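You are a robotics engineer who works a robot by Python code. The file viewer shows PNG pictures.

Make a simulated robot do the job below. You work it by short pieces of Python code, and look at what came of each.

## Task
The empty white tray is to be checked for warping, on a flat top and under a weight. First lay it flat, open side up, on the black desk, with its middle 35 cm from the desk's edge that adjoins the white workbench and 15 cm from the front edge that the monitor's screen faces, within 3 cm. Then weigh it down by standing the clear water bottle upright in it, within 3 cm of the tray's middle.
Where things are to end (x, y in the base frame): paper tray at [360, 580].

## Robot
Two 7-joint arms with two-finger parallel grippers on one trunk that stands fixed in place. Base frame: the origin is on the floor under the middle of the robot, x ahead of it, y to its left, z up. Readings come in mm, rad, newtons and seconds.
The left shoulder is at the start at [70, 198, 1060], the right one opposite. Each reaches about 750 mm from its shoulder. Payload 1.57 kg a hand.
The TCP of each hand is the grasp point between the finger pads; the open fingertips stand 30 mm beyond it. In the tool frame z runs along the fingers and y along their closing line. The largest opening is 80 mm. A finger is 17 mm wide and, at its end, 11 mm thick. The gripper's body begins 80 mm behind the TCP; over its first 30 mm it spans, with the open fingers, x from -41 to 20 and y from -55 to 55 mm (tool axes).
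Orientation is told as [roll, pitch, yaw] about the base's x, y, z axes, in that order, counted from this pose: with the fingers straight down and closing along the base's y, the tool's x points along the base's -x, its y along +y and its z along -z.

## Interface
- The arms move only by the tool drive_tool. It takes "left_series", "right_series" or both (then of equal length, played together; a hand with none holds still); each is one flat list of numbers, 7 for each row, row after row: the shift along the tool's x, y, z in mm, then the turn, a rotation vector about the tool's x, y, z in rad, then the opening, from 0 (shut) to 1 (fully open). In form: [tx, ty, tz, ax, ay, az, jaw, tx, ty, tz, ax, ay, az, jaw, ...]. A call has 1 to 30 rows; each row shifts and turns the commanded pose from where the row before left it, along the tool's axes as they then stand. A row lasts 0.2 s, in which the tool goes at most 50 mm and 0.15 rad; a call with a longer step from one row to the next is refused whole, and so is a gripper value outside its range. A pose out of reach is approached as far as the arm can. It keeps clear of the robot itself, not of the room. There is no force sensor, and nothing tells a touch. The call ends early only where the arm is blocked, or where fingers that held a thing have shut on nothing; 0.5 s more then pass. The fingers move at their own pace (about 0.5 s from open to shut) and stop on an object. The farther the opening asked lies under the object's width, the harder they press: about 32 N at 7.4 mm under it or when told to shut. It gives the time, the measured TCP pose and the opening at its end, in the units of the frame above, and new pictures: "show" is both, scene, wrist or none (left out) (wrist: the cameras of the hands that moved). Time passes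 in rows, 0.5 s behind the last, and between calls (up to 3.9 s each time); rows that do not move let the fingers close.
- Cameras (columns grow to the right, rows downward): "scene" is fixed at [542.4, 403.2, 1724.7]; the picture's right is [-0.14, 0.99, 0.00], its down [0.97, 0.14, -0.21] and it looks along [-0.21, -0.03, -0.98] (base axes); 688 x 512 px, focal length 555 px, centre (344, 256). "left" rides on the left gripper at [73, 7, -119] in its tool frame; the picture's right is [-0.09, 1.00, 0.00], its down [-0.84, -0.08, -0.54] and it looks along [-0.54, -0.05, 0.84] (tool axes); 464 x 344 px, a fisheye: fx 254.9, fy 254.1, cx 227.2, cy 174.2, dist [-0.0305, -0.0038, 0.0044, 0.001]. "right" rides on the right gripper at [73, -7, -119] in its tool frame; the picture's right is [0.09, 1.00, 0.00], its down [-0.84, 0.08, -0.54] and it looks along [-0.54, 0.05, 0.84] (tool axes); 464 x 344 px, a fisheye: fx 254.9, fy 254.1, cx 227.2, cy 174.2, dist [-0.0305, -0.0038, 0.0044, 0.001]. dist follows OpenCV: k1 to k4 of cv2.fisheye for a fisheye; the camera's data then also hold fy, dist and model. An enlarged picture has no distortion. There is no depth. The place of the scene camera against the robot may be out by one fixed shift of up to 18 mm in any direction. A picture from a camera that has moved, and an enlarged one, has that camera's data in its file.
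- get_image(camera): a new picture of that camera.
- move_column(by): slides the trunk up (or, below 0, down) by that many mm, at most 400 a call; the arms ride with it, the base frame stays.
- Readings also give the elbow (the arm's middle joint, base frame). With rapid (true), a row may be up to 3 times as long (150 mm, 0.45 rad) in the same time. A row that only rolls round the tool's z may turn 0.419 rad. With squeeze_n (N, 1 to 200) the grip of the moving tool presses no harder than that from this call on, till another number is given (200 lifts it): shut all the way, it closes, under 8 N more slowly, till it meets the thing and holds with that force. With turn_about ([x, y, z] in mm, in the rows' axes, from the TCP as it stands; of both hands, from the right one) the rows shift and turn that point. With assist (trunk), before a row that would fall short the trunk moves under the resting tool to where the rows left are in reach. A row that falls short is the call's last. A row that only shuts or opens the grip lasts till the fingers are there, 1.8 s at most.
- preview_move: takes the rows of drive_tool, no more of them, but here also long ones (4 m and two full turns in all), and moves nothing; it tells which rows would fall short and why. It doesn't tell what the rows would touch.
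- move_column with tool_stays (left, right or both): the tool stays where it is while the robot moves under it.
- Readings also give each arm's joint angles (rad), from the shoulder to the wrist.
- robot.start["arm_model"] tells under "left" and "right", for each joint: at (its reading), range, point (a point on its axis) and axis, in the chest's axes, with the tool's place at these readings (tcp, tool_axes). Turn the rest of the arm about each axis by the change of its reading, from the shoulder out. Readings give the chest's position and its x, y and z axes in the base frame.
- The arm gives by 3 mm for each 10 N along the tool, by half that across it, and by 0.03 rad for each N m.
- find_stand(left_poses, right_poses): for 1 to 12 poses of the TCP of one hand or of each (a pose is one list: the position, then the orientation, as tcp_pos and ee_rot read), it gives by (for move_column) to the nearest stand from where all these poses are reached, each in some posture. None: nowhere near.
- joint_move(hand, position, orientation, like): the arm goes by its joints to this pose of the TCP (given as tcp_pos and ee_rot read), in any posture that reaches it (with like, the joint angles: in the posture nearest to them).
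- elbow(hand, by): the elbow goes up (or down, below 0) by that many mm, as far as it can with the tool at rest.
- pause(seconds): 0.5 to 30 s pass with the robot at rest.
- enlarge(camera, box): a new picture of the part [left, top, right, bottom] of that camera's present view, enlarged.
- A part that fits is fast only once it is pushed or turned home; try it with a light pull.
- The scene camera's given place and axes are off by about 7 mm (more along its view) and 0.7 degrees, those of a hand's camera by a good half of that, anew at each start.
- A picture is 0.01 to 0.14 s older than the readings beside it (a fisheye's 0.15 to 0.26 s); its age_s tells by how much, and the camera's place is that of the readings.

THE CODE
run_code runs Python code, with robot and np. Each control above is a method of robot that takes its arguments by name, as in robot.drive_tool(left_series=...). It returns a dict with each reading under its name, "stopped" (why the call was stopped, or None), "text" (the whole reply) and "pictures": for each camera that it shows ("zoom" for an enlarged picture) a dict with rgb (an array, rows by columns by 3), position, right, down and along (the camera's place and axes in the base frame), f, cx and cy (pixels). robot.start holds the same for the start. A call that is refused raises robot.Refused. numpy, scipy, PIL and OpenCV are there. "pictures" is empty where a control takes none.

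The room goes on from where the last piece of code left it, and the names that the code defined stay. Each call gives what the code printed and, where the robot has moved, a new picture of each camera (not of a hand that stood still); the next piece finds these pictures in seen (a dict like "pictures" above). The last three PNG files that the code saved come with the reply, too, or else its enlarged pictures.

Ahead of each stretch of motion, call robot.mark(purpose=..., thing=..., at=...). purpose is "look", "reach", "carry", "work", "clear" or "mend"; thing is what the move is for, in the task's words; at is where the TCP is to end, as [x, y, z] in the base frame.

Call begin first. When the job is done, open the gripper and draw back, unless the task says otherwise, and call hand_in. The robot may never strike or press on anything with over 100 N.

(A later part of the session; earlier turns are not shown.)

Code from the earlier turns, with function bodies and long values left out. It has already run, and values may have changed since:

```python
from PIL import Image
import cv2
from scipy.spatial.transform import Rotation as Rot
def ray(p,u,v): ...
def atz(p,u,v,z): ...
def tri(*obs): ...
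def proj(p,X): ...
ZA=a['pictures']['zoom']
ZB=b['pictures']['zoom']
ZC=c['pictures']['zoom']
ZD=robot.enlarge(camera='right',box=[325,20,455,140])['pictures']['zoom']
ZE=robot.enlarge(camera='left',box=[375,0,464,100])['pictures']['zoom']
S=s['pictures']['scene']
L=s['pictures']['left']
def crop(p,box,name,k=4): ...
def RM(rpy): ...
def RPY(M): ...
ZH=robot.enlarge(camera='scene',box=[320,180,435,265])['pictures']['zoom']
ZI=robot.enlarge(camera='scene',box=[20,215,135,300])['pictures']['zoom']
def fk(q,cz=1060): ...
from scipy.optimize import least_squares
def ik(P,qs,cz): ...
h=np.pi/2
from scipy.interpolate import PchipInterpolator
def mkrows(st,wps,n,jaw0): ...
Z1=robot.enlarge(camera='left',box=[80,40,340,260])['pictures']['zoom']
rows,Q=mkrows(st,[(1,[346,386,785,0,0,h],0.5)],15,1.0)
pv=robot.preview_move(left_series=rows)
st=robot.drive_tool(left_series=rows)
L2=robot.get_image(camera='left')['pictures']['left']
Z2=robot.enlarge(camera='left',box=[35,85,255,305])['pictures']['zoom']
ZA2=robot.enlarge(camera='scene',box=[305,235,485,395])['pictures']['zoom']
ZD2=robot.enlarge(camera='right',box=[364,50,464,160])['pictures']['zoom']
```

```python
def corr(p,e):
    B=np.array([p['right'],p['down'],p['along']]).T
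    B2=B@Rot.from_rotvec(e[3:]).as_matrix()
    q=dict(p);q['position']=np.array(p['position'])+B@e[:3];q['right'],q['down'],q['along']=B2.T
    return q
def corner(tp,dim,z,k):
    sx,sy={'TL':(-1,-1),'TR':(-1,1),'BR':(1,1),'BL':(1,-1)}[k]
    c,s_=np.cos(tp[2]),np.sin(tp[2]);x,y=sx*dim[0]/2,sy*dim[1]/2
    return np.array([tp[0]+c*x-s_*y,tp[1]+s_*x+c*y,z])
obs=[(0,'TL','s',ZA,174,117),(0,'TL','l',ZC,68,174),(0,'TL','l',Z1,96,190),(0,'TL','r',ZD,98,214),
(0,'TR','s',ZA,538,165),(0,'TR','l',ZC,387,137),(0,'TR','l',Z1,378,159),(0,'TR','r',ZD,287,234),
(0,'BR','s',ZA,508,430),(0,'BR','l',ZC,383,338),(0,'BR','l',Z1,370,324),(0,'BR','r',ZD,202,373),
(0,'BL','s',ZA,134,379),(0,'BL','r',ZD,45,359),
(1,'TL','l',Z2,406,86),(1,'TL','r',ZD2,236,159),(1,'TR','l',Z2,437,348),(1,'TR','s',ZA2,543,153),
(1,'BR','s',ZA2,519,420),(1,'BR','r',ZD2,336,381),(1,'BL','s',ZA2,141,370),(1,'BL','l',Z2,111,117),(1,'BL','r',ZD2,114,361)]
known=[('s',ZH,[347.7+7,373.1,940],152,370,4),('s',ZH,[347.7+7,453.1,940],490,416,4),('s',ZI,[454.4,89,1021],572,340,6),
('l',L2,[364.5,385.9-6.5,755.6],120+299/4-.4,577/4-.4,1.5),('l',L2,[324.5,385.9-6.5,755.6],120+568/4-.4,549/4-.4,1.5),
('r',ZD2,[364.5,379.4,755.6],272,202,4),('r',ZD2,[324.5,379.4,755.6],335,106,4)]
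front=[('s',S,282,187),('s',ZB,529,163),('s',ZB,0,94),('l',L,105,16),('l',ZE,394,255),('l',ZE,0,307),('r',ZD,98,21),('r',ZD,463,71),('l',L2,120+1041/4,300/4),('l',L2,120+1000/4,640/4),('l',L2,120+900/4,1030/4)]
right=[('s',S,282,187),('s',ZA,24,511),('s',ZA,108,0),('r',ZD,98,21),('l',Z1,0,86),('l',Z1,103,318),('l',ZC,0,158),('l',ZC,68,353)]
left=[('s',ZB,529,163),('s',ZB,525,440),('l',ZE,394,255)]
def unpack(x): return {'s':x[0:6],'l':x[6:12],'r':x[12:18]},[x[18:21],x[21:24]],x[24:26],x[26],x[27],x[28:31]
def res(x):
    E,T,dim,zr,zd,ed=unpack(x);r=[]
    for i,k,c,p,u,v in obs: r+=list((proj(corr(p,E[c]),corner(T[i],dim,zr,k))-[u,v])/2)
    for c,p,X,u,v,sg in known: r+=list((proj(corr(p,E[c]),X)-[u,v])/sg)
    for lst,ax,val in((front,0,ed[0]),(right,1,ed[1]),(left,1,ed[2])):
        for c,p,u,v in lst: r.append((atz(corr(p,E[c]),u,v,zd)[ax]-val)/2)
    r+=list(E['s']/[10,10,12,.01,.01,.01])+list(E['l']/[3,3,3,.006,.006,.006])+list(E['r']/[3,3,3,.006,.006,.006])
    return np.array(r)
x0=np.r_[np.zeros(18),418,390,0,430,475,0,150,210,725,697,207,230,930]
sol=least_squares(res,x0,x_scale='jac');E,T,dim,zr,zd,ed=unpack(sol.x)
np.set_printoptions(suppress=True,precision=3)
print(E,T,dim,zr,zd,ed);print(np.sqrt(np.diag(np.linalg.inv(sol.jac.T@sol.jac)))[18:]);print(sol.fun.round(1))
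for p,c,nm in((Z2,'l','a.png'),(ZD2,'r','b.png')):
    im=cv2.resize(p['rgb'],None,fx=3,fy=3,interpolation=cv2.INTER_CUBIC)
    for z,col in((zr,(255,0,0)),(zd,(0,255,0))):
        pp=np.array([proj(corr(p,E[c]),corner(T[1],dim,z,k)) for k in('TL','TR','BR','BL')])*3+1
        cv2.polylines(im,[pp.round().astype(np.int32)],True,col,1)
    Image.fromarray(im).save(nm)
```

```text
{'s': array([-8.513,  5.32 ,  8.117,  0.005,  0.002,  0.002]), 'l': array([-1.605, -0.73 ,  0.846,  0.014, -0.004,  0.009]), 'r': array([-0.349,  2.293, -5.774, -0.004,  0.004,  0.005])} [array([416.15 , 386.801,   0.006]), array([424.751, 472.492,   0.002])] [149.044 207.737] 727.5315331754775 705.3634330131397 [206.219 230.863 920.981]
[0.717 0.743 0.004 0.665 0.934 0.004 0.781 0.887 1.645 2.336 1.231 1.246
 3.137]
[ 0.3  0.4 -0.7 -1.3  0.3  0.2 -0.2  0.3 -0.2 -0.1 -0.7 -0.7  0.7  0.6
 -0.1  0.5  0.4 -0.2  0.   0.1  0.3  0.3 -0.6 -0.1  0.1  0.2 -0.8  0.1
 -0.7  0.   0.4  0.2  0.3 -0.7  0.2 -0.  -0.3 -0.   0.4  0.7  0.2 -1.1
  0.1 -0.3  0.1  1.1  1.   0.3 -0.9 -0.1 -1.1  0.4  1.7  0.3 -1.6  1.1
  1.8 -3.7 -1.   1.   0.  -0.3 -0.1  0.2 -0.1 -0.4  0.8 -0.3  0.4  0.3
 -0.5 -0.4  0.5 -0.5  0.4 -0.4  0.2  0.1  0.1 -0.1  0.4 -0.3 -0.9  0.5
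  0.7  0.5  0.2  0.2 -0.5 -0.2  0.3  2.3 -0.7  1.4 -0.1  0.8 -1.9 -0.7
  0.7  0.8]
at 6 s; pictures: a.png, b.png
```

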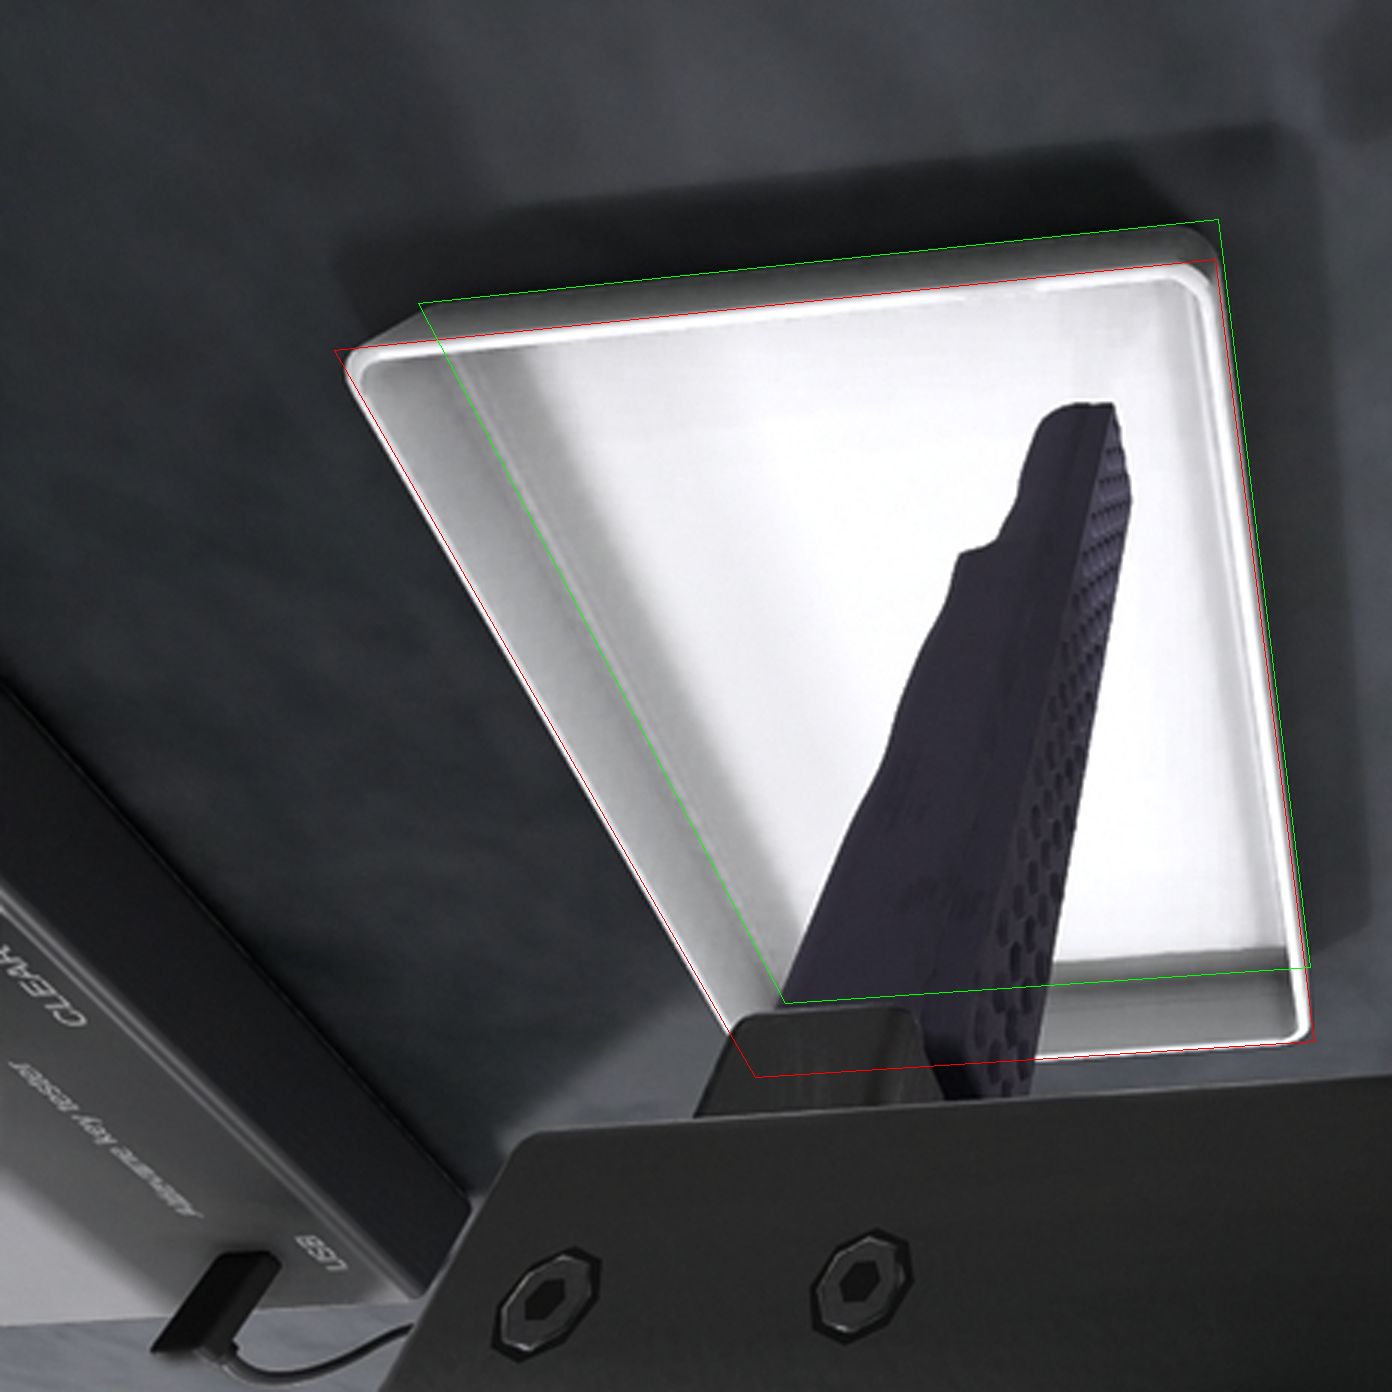

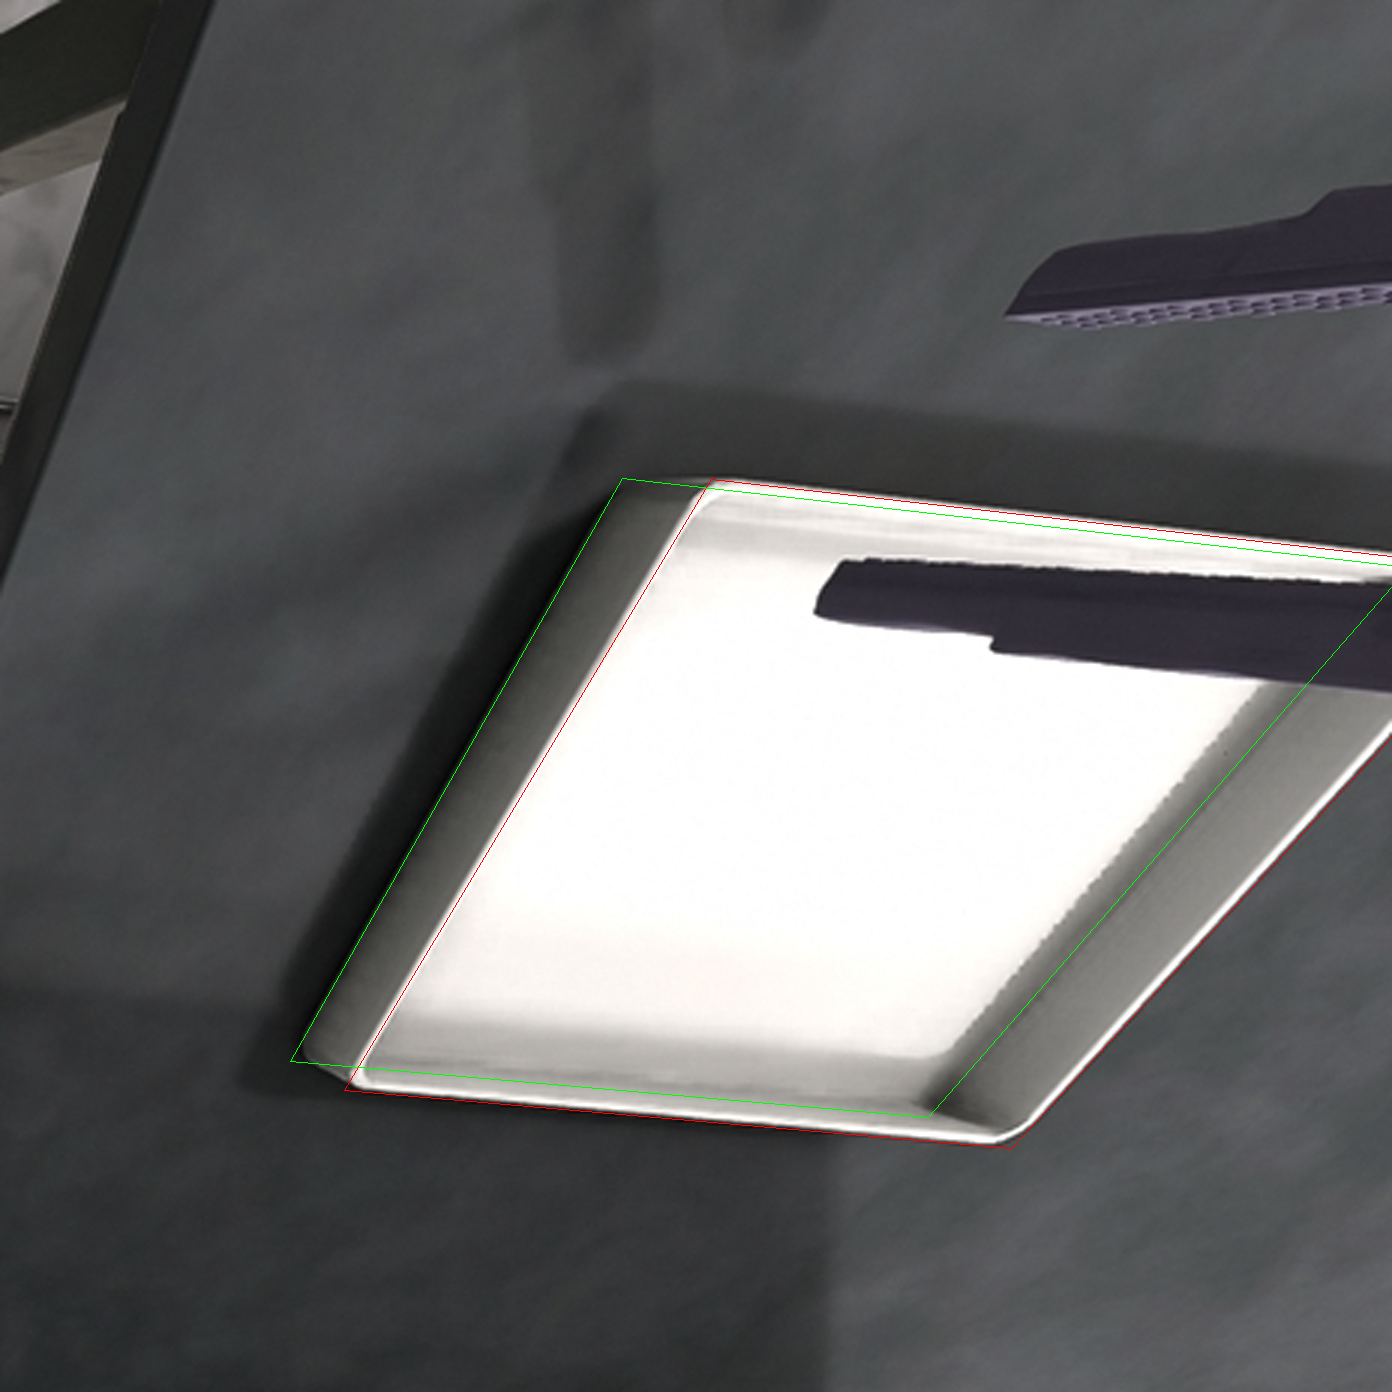

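```python
robot.mark(purpose='reach',thing='white tray',at=[351.5,473,742])
rows,Q=mkrows(st,[(0.6,[351,458,772,0,0,h],0.45),(1,[351.5,473,742,0,0,h],0.4)],8,0.5)
st=robot.drive_tool(left_series=rows);print(st['text'])
L3=robot.get_image(camera='left')['pictures']['left']
ZA3=robot.enlarge(camera='scene',box=[305,235,485,395])['pictures']['zoom']
ZD3=robot.enlarge(camera='right',box=[384,60,464,160])['pictures']['zoom']
def over(p,c,nm,tp,k=3):
    im=cv2.resize(p['rgb'],None,fx=k,fy=k,interpolation=cv2.INTER_CUBIC)
    for z,col in((zr,(255,0,0)),(zd,(0,255,0))):
        cs=[corner(tp,dim,z,kk) for kk in('TL','TR','BR','BL','TL')]
        P=[a+(b-a)*t for a,b in zip(cs[:-1],cs[1:]) for t in np.linspace(0,1,15)]
        pp=np.array([proj(corr(p,E[c]),X) for X in P])*k+(k-1)/2
        cv2.polylines(im,[pp.round().astype(np.int32)],True,col,1)
    Image.fromarray(im).save(nm)
over(L3,'l','a.png',T[1]);over(ZD3,'r','b.png',T[1]);over(ZA3,'s','c.png',T[1],2)
```

```text
max step 19.7 0.001
t: 8.2
left_tcp_pos: [351.7, 472.8, 742.6]
left_ee_rot: [-0.001, -0.005, 1.567]
left_opening: 31.2
left_joint angles: [0.372, 1.932, -0.607, 1.967, 1.805, -1.253, 1.756]
left_elbow: [65.9, 438.6, 1038.3]
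right_tcp_pos: [454.7, 38.5, 950.5]
right_ee_rot: [-0.001, 0.002, -0.001]
right_opening: 79.9
right_joint angles: [1.84, 0.077, -1.197, 1.316, 1.751, -2.011, 1.332]
right_elbow: [309.3, -192.9, 1033.3]
left joints allow a turn about the tool's z of: [4.712, -1.222]
trunk travel left (down, up): [-534.0, 406.0]
chest position: [2.8, 2.2, 959.0]
chest axes: [[1.0, 0.0, -0.0023], [0.0, 1.0, -0.0017], [0.0023, 0.0017, 1.0]]
at 8 s; pictures: scene, left, a.png, b.png, c.png
```

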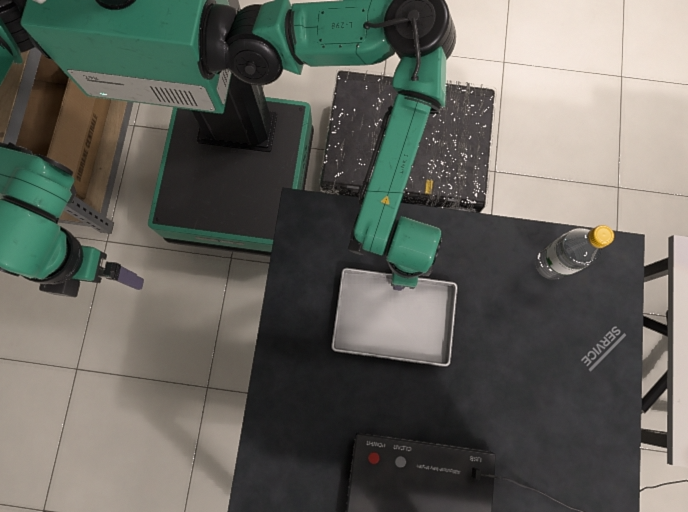

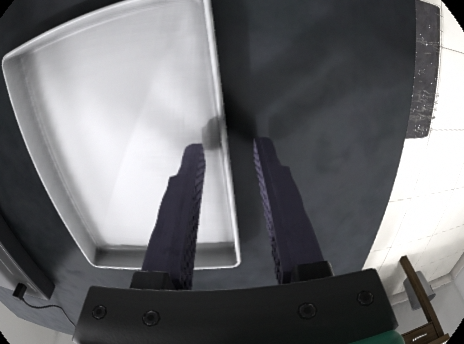

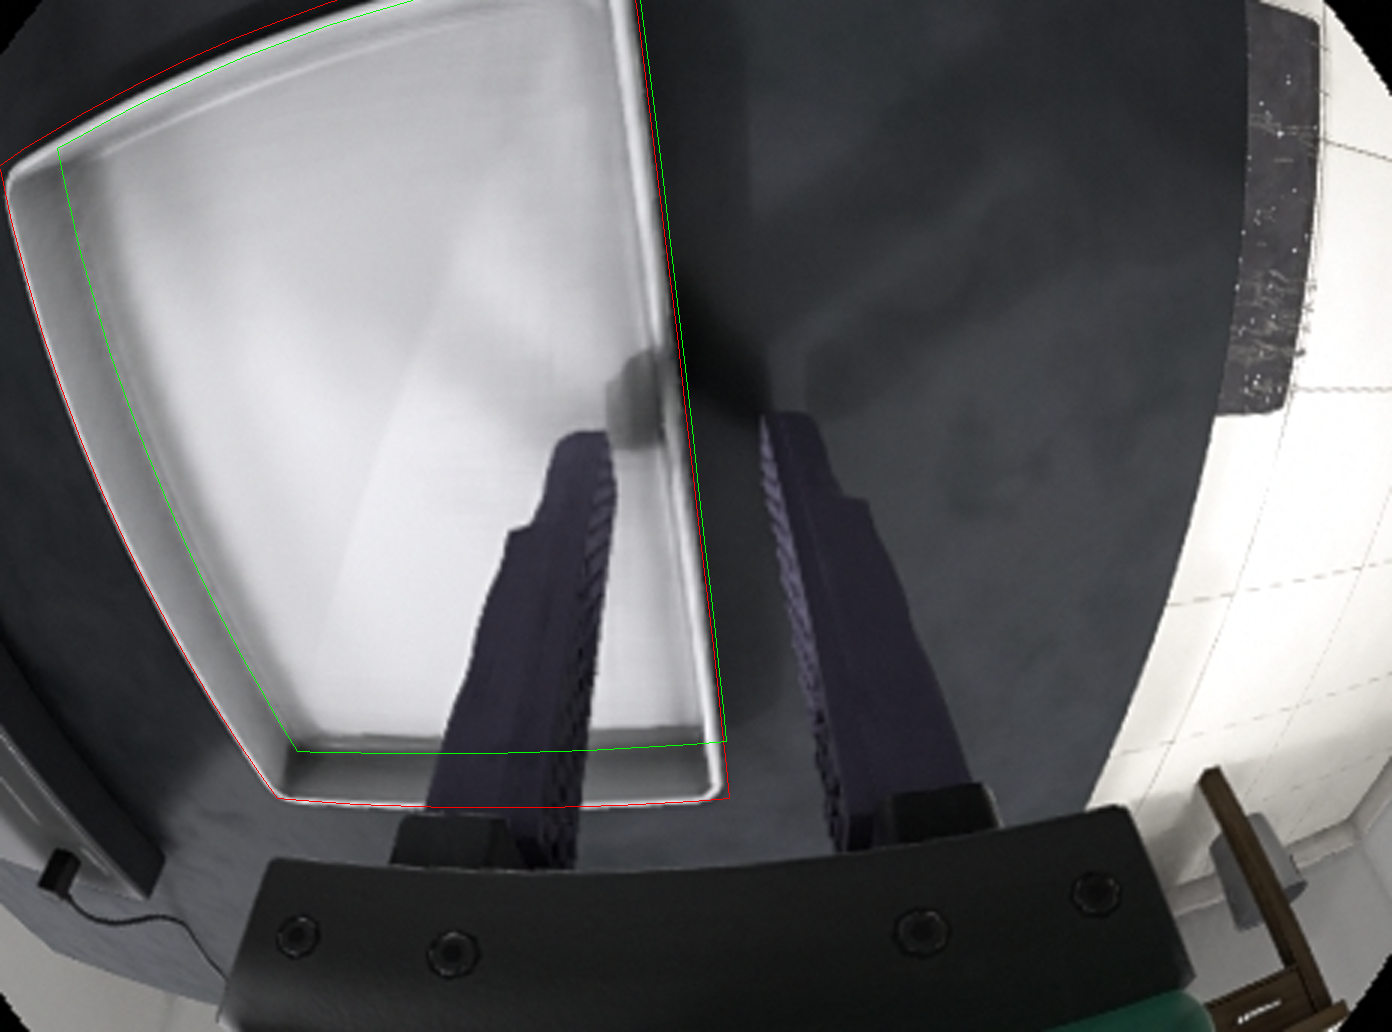

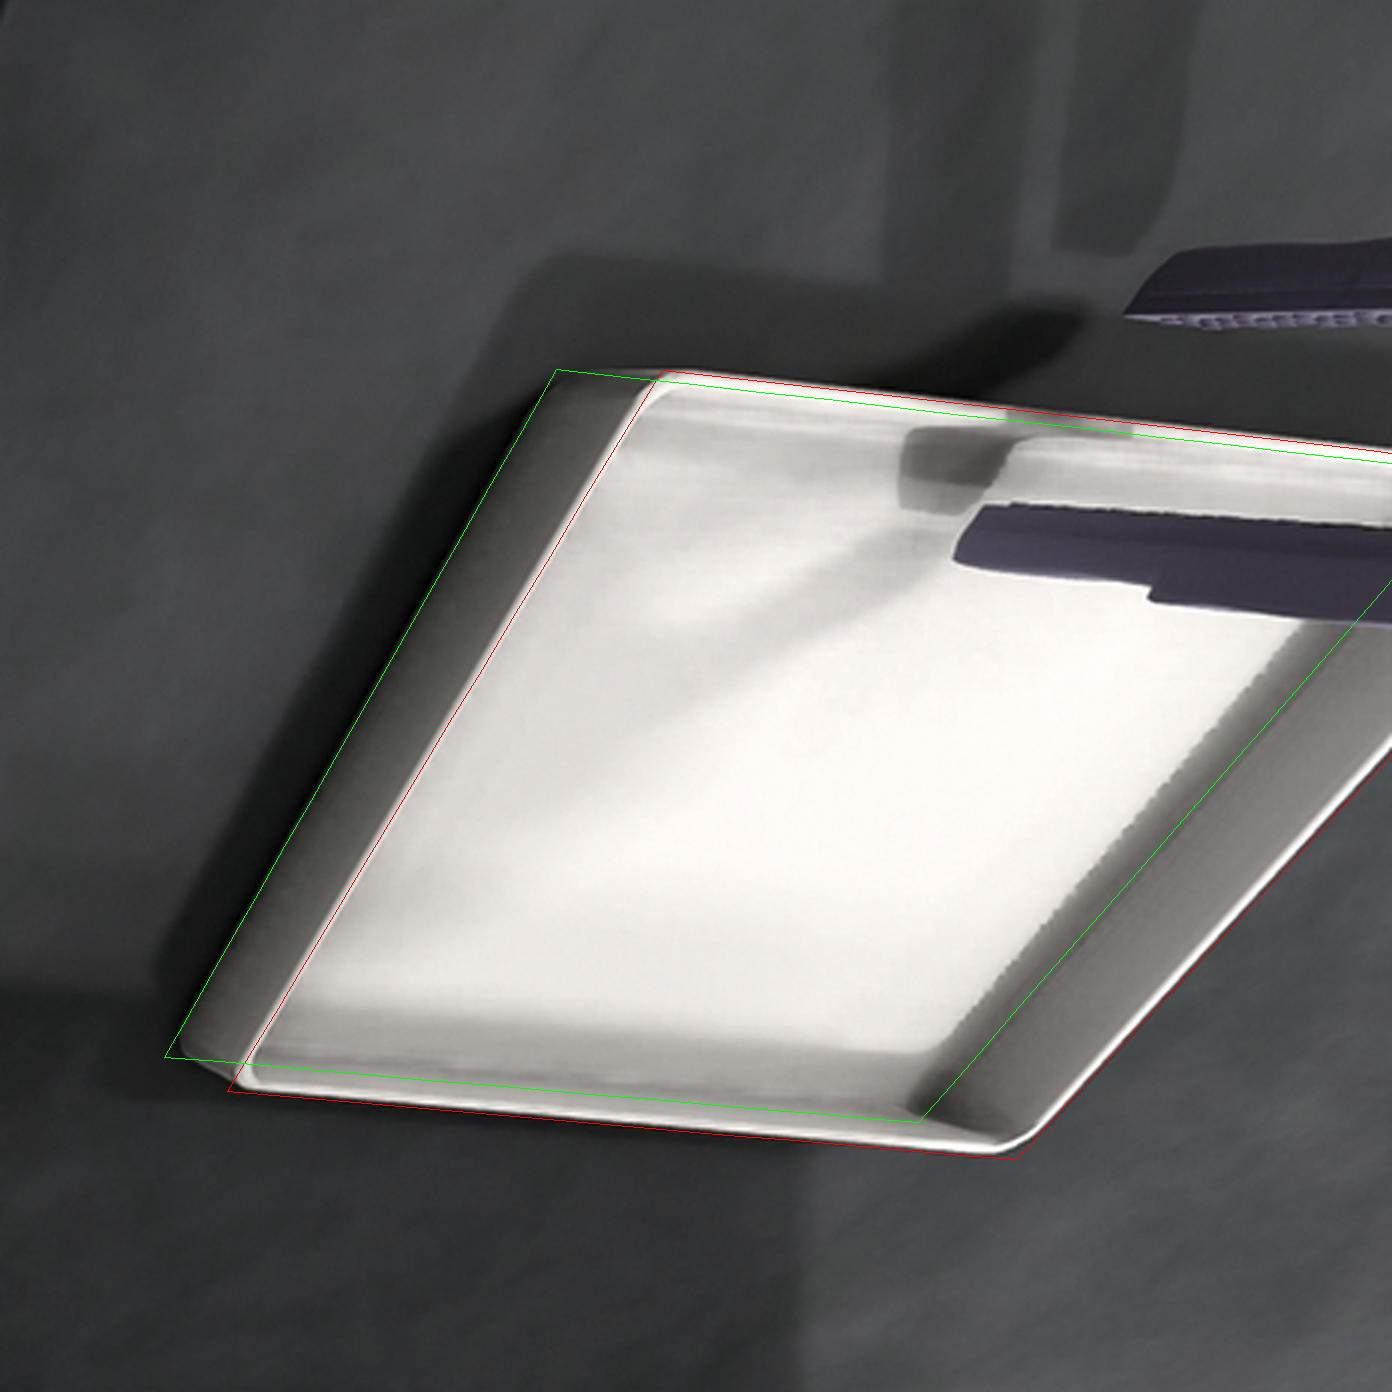

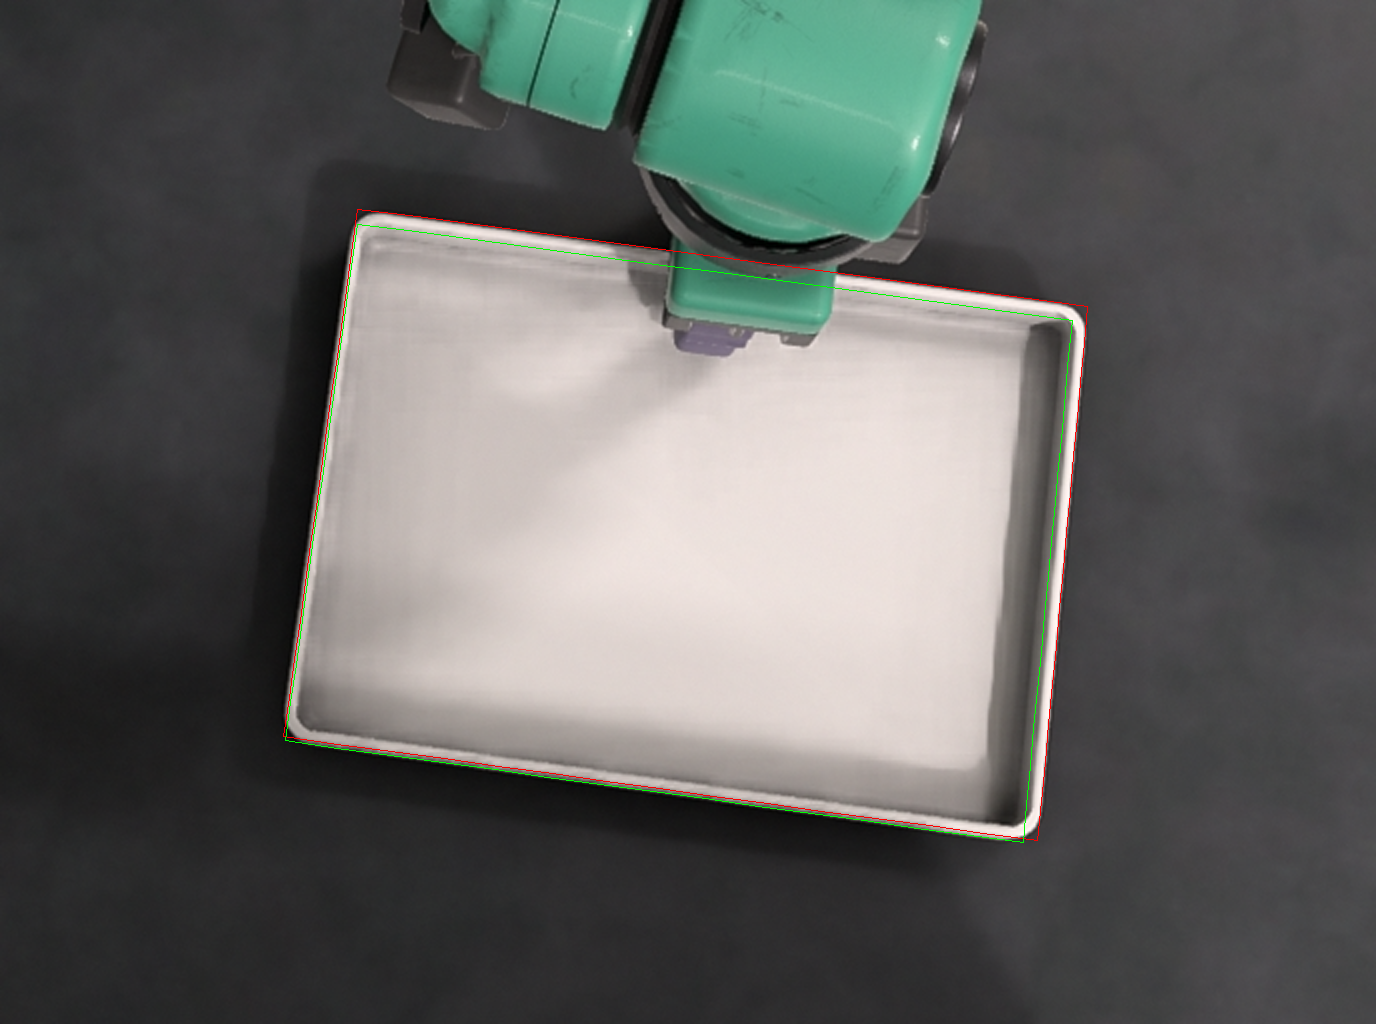

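```python
obs+=[(1,'BL','l',L3,3/3-.33,171/3-.33),(1,'BR','l',L3,276/3-.33,801/3-.33),(1,'TR','l',L3,724/3-.33,801/3-.33)]
known+=[('r',ZD3,[336.1,466.3,712.6],1124/3,315/3,4)]
front+=[('l',L3,1247/3,100/3),('l',L3,1216/3,410/3),('l',L3,1100/3,780/3)]
sol=least_squares(res,sol.x,x_scale='jac',loss='soft_l1');E,T,dim,zr,zd,ed=unpack(sol.x);print(E,T,dim,zr,zd,ed)
robot.mark(purpose='reach',thing='white tray',at=[352.7,473,739.5])
rows,Q=mkrows(st,[(1,[352.7,473,739.5,0,0,h],0.2)],2,0.39)
rows+=[0,0,0,0,0,0,0.0]
st=robot.drive_tool(left_series=rows);print(st['text'])
```

```text
{'s': array([-10.102,   2.784,   5.532,   0.002,   0.004,   0.002]), 'l': array([-1.378, -0.391,  1.863,  0.017, -0.004,  0.011]), 'r': array([-0.816,  3.548, -6.259, -0.003,  0.001,  0.004])} [array([416.903, 387.359,   0.005]), array([425.675, 473.931,   0.001])] [149.901 208.8  ] 724.8209849104713 702.4368960041287 [205.919 230.73  925.635]
max step 1.6 0.003
t: 9.3
left_tcp_pos: [351.4, 473.4, 739.0]
left_ee_rot: [-0.001, 0.005, 1.575]
left_opening: 2.0
left_joint angles: [0.367, 1.916, -0.606, 1.951, 1.805, -1.255, 1.756]
left_elbow: [63.5, 438.9, 1035.6]
right_tcp_pos: [454.7, 38.6, 950.5]
right_ee_rot: [-0.001, 0.002, -0.001]
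right_opening: 79.9
right_joint angles: [1.84, 0.077, -1.197, 1.316, 1.751, -2.011, 1.332]
right_elbow: [309.3, -192.9, 1033.3]
left joints allow a turn about the tool's z of: [4.712, -1.222]
trunk travel left (down, up): [-534.0, 406.0]
chest position: [2.8, 2.3, 959.0]
chest axes: [[1.0, 0.0, -0.0023], [0.0, 1.0, -0.0017], [0.0023, 0.0017, 1.0]]
at 9 s; pictures: scene, left
```

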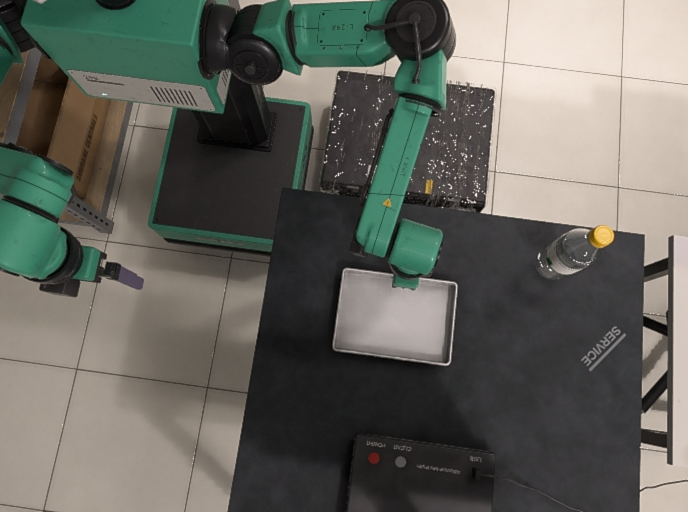

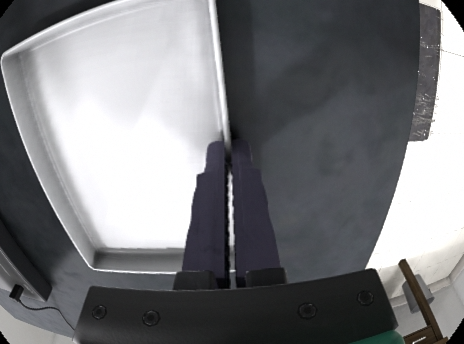

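```python
robot.mark(purpose='carry',thing='white tray',at=[286,578.5,739])
rows,Q=mkrows(st,[(0.22,[349,477,766,0,0,h],0),(0.5,[319,526,776,0,0,h],0),(0.76,[288,575,763,0,0,h],0),(1,[286,578.5,739,0,0,h],0)],15,0)
pv=robot.preview_move(left_series=rows);print(pv['text'])
if 'every row' in pv['text']:
    st=robot.drive_tool(left_series=rows);print(st['text'])
    ZA4=robot.enlarge(camera='scene',box=[365,205,545,365])['pictures']['zoom']
    over(ZA4,'s','c.png',[360,580,0],2)
    L4=robot.get_image(camera='left')['pictures']['left']
    over(L4,'l','a.png',[360,580,0],3)
```

```text
max step 24.8 0.002
every row is in reach
t: 12.6
left_tcp_pos: [287.0, 578.5, 740.2]
left_ee_rot: [-0.003, 0.001, 1.576]
left_opening: 2.0
left_joint angles: [0.494, 2.026, -0.895, 1.707, 1.944, -1.185, 1.34]
left_elbow: [43.9, 431.7, 1047.7]
right_tcp_pos: [454.8, 38.6, 950.6]
right_ee_rot: [-0.001, 0.002, -0.001]
right_opening: 79.9
right_joint angles: [1.84, 0.077, -1.197, 1.316, 1.751, -2.011, 1.33]
right_elbow: [309.3, -192.9, 1033.3]
left joints allow a turn about the tool's z of: [4.363, -1.745]
trunk travel left (down, up): [-534.0, 406.0]
chest position: [2.7, 2.5, 959.0]
chest axes: [[1.0, 0.0, -0.0022], [0.0, 1.0, -0.002], [0.0022, 0.002, 1.0]]
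at 13 s; pictures: scene, left, c.png, a.png
```

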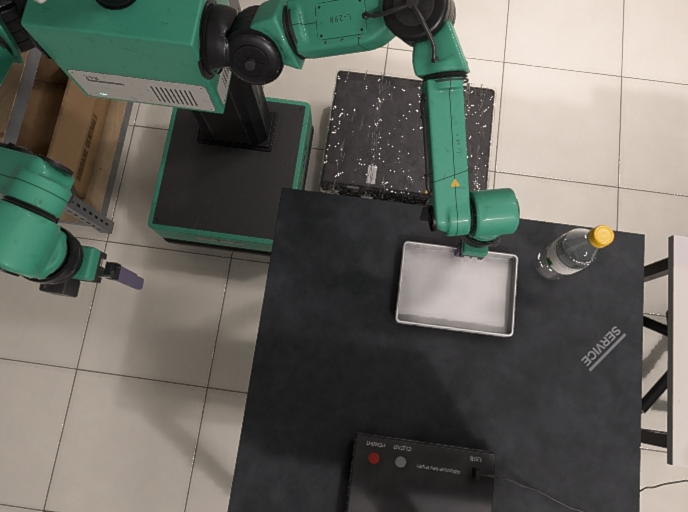

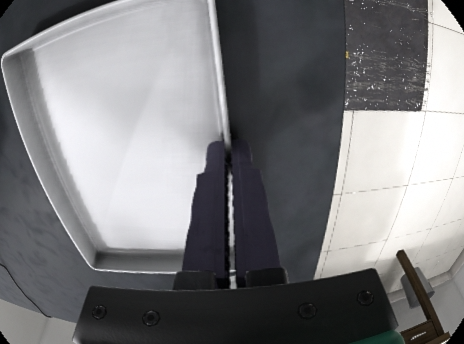

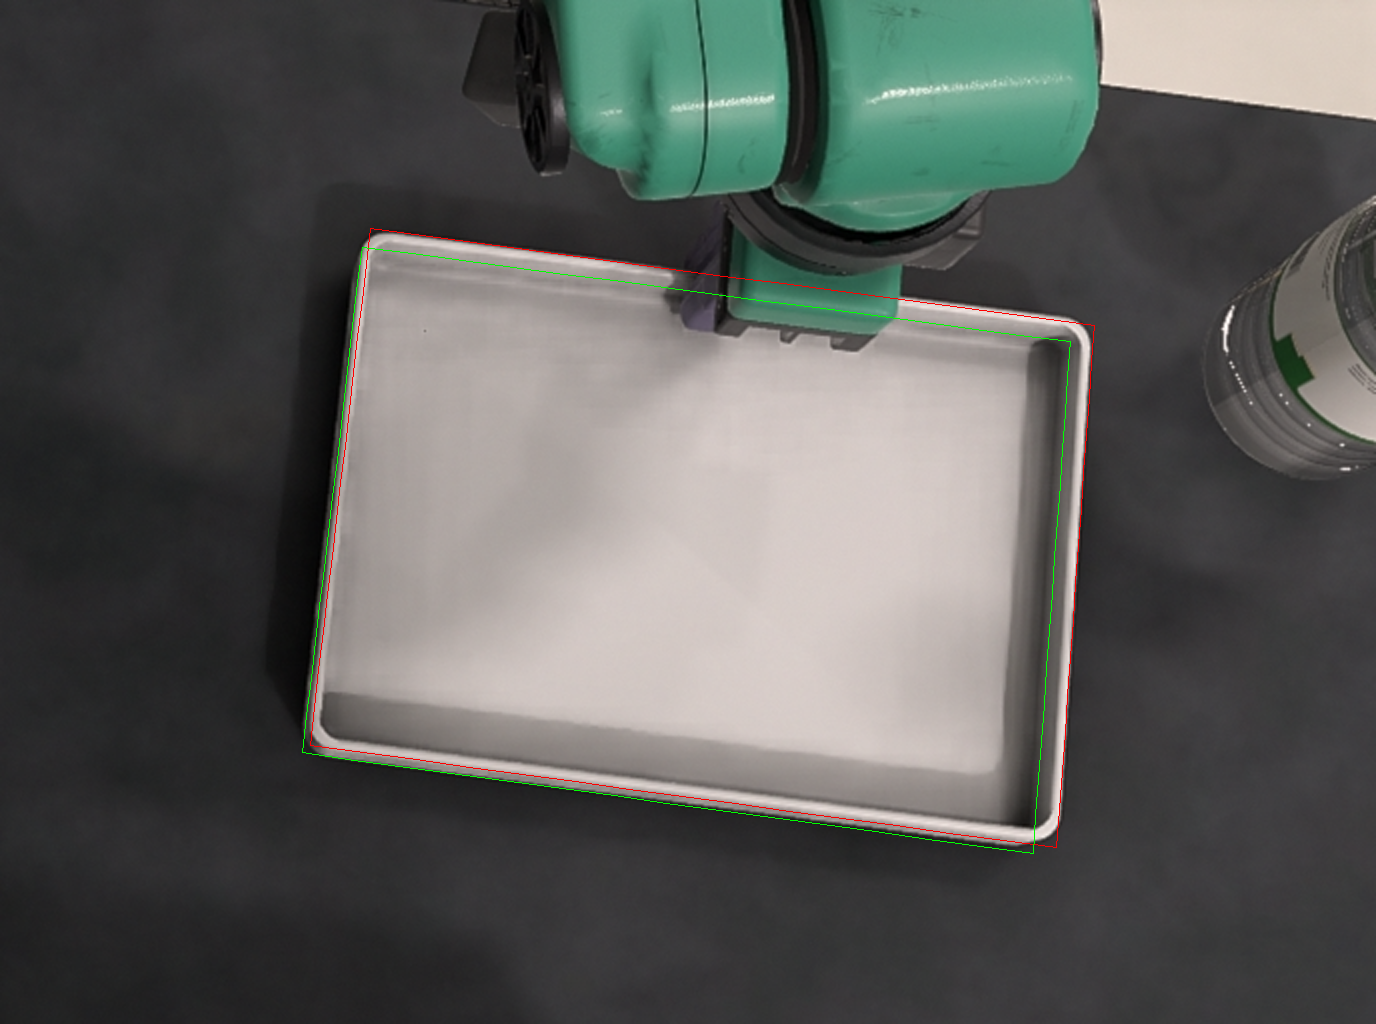

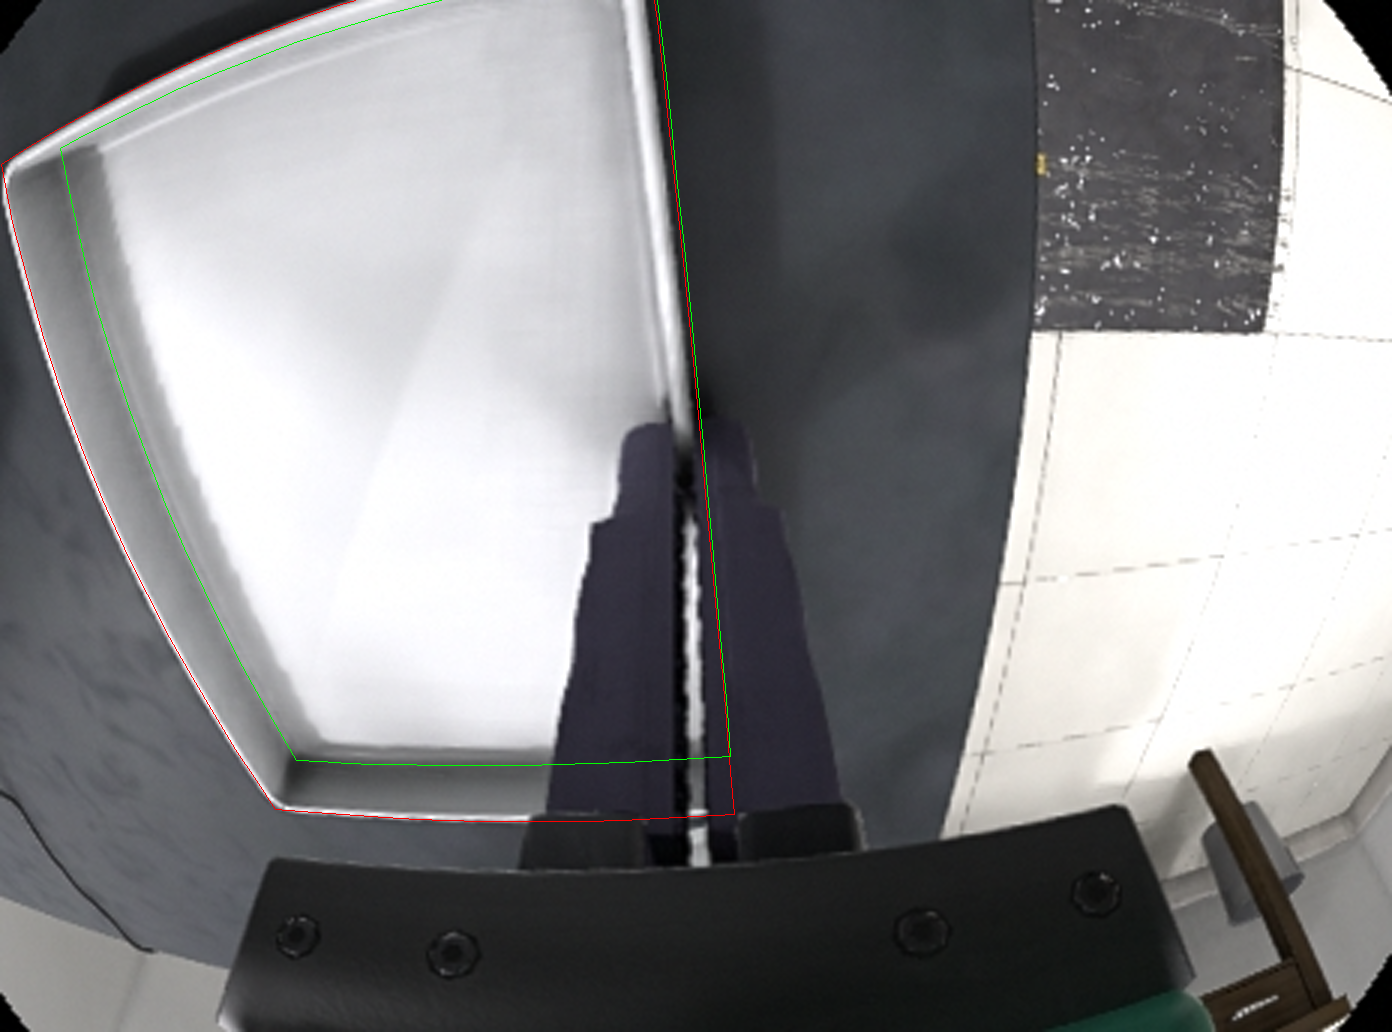

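```python
ZG2=robot.enlarge(camera='scene',box=[525,205,635,290])['pictures']['zoom']
g=corr(ZG2,E['s'])
for z in (905,910,915,920,925): print(atz(g,491,178,z))
e=corr(ZE,E['l'])
def tang(p,u,v,c):
    o,d=ray(p,u,v);d2=d[:2]/np.linalg.norm(d[:2]);w=np.array(c)-o[:2];return abs(d2[0]*w[1]-d2[1]*w[0])
sil=[(g,160,241),(g,205,206),(g,290,416),(g,340,395),(e,240,329),(e,300,317),(e,225,405),(e,250,406)]
fb=least_squares(lambda x:[tang(p,u,v,x[:2])-x[2] for p,u,v in sil],[283,757,31]);print(fb.x,fb.fun)
bx,by,br=fb.x
def overb(p,c,nm,xy,k=2,z0=None):
    z0=zd if z0 is None else z0
    im=cv2.resize(p['rgb'],None,fx=k,fy=k,interpolation=cv2.INTER_CUBIC)
    for dz,r_ in((5,br),(50,br),(110,br),(150,br),(215,14)):
        pp=np.array([proj(corr(p,E[c]),[xy[0]+r_*np.cos(t),xy[1]+r_*np.sin(t),z0+dz]) for t in np.linspace(0,2*np.pi,50)])*k+(k-1)/2
        cv2.polylines(im,[pp.round().astype(np.int32)],True,(255,0,0),1)
    Image.fromarray(im).save(nm)
overb(ZG2,'s','a.png',(bx,by));overb(ZE,'l','b.png',(bx,by))
og=[0,-1.0,1.35];G=np.array([bx,by,zd+105]);pre=G-90*RM(og)[:,2];print(G,pre)
rows,Q=mkrows(st,[(0.25,[287,579,785,0,-0.06,h],0.4),(0.62,[278,622,845,0,-0.56,1.46],0.9),(1,np.r_[pre,og],1)],14,0.35)
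print(robot.preview_move(left_series=rows+[0,0,45,0,0,0,1]*2)['text'])
```

```text
[281.455 758.71  905.   ]
[283.076 756.466 910.   ]
[284.698 754.221 915.   ]
[286.319 751.976 920.   ]
[287.941 749.732 925.   ]
[286.896 752.516  32.189] [-1.041  0.461 -0.45  -0.053  0.162  0.386  0.236  0.298]
[286.896 752.516 807.437] [270.31  678.622 856.064]
max step 21.9 0.158
every row is in reach
at 13 s; pictures: scene, a.png, b.png
```

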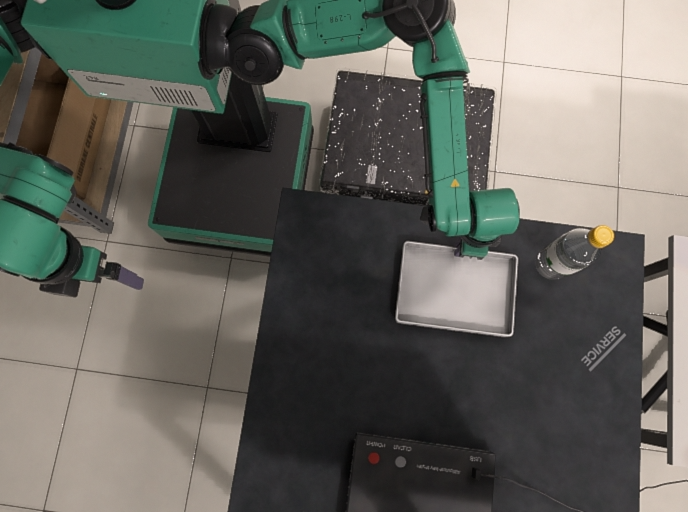

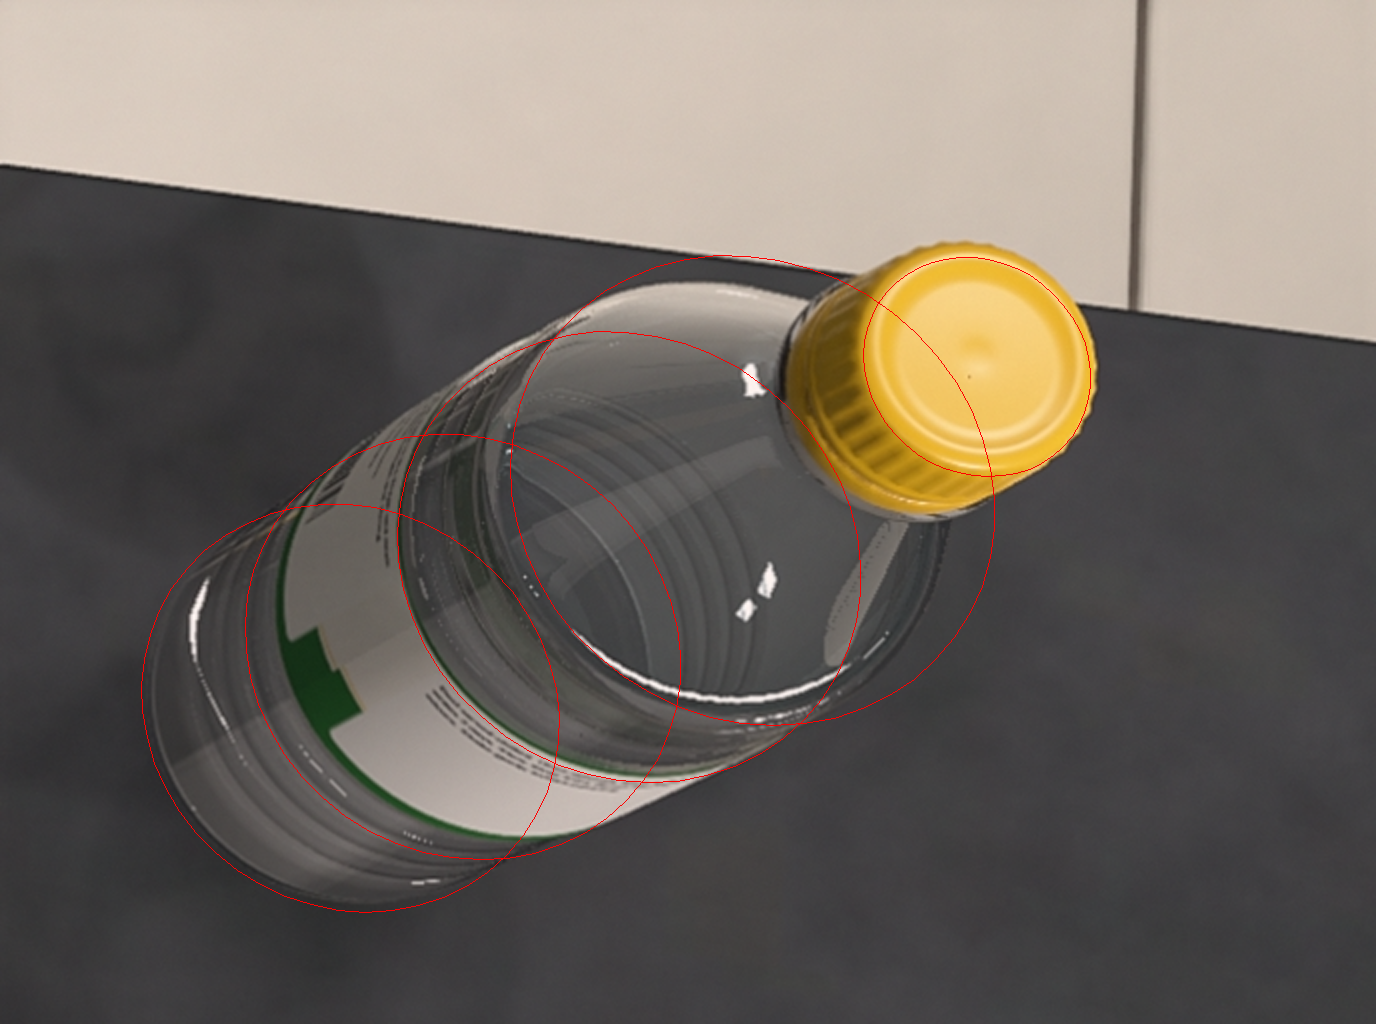

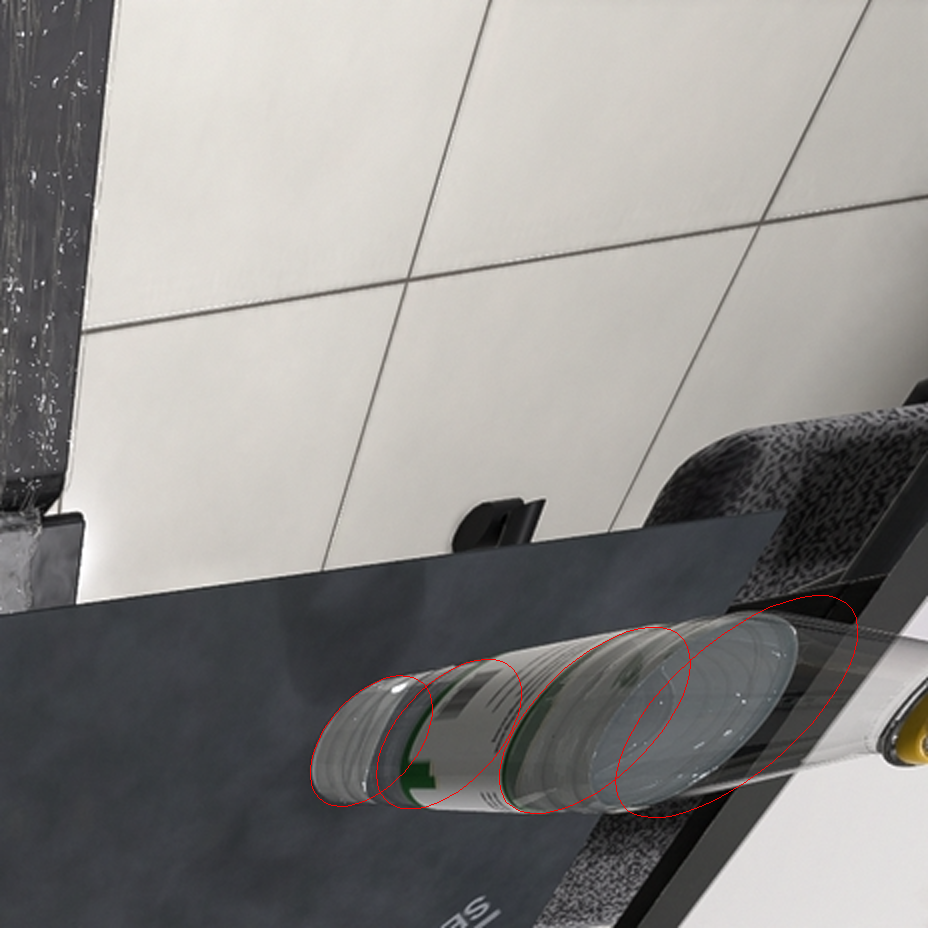

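```python
G=np.array([286.4,752.7,zd+94]);pre=G-90*RM(og)[:,2]
robot.mark(purpose='clear',thing='white tray',at=[287,578.5,739.5])
st=robot.drive_tool(left_series=[0,0,0.8,0,0,0,0, 0,0,0,0,0,0,0.35]);print(st['left_tcp_pos'],st['left_opening'],st['stopped'])
if st['left_opening']>20:
    robot.mark(purpose='reach',thing='clear water bottle',at=[float(v) for v in pre.round(1)])
    rows,Q=mkrows(st,[(0.25,[287,579,785,0,-0.08,h],0.4),(0.62,[278,622,838,0,-0.54,1.46],0.9),(1,np.r_[pre,og],1)],15,0.35)
    st=robot.drive_tool(left_series=rows);print(st['text'])
    L5=robot.get_image(camera='left')['pictures']['left'];overb(L5,'l','a.png',G[:2],3)
    ZG3=robot.enlarge(camera='scene',box=[480,185,640,305])['pictures']['zoom'];overb(ZG3,'s','b.png',G[:2],2)
```

```text
[287.6, 577.9, 738.0] 28.0 None
max step 18.9 0.135
t: 16.8
left_tcp_pos: [268.5, 679.1, 845.5]
left_ee_rot: [0.006, -1.003, 1.344]
left_opening: 79.1
left_joint angles: [0.609, 2.346, -1.288, 2.103, 0.59, -0.855, 2.035]
left_elbow: [-11.2, 397.0, 1091.9]
right_tcp_pos: [454.7, 38.6, 950.5]
right_ee_rot: [-0.001, 0.002, -0.001]
right_opening: 79.9
right_joint angles: [1.838, 0.077, -1.197, 1.316, 1.751, -2.009, 1.33]
right_elbow: [310.6, -189.9, 1034.1]
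left joints allow a turn about the tool's z of: [5.585, -2.269]
trunk travel left (down, up): [-534.0, 406.0]
chest position: [2.5, 1.9, 959.0]
chest axes: [[1.0, 0.0, -0.0018], [0.0, 1.0, -0.0018], [0.0018, 0.0018, 1.0]]
at 17 s; pictures: scene, left, a.png, b.png
```

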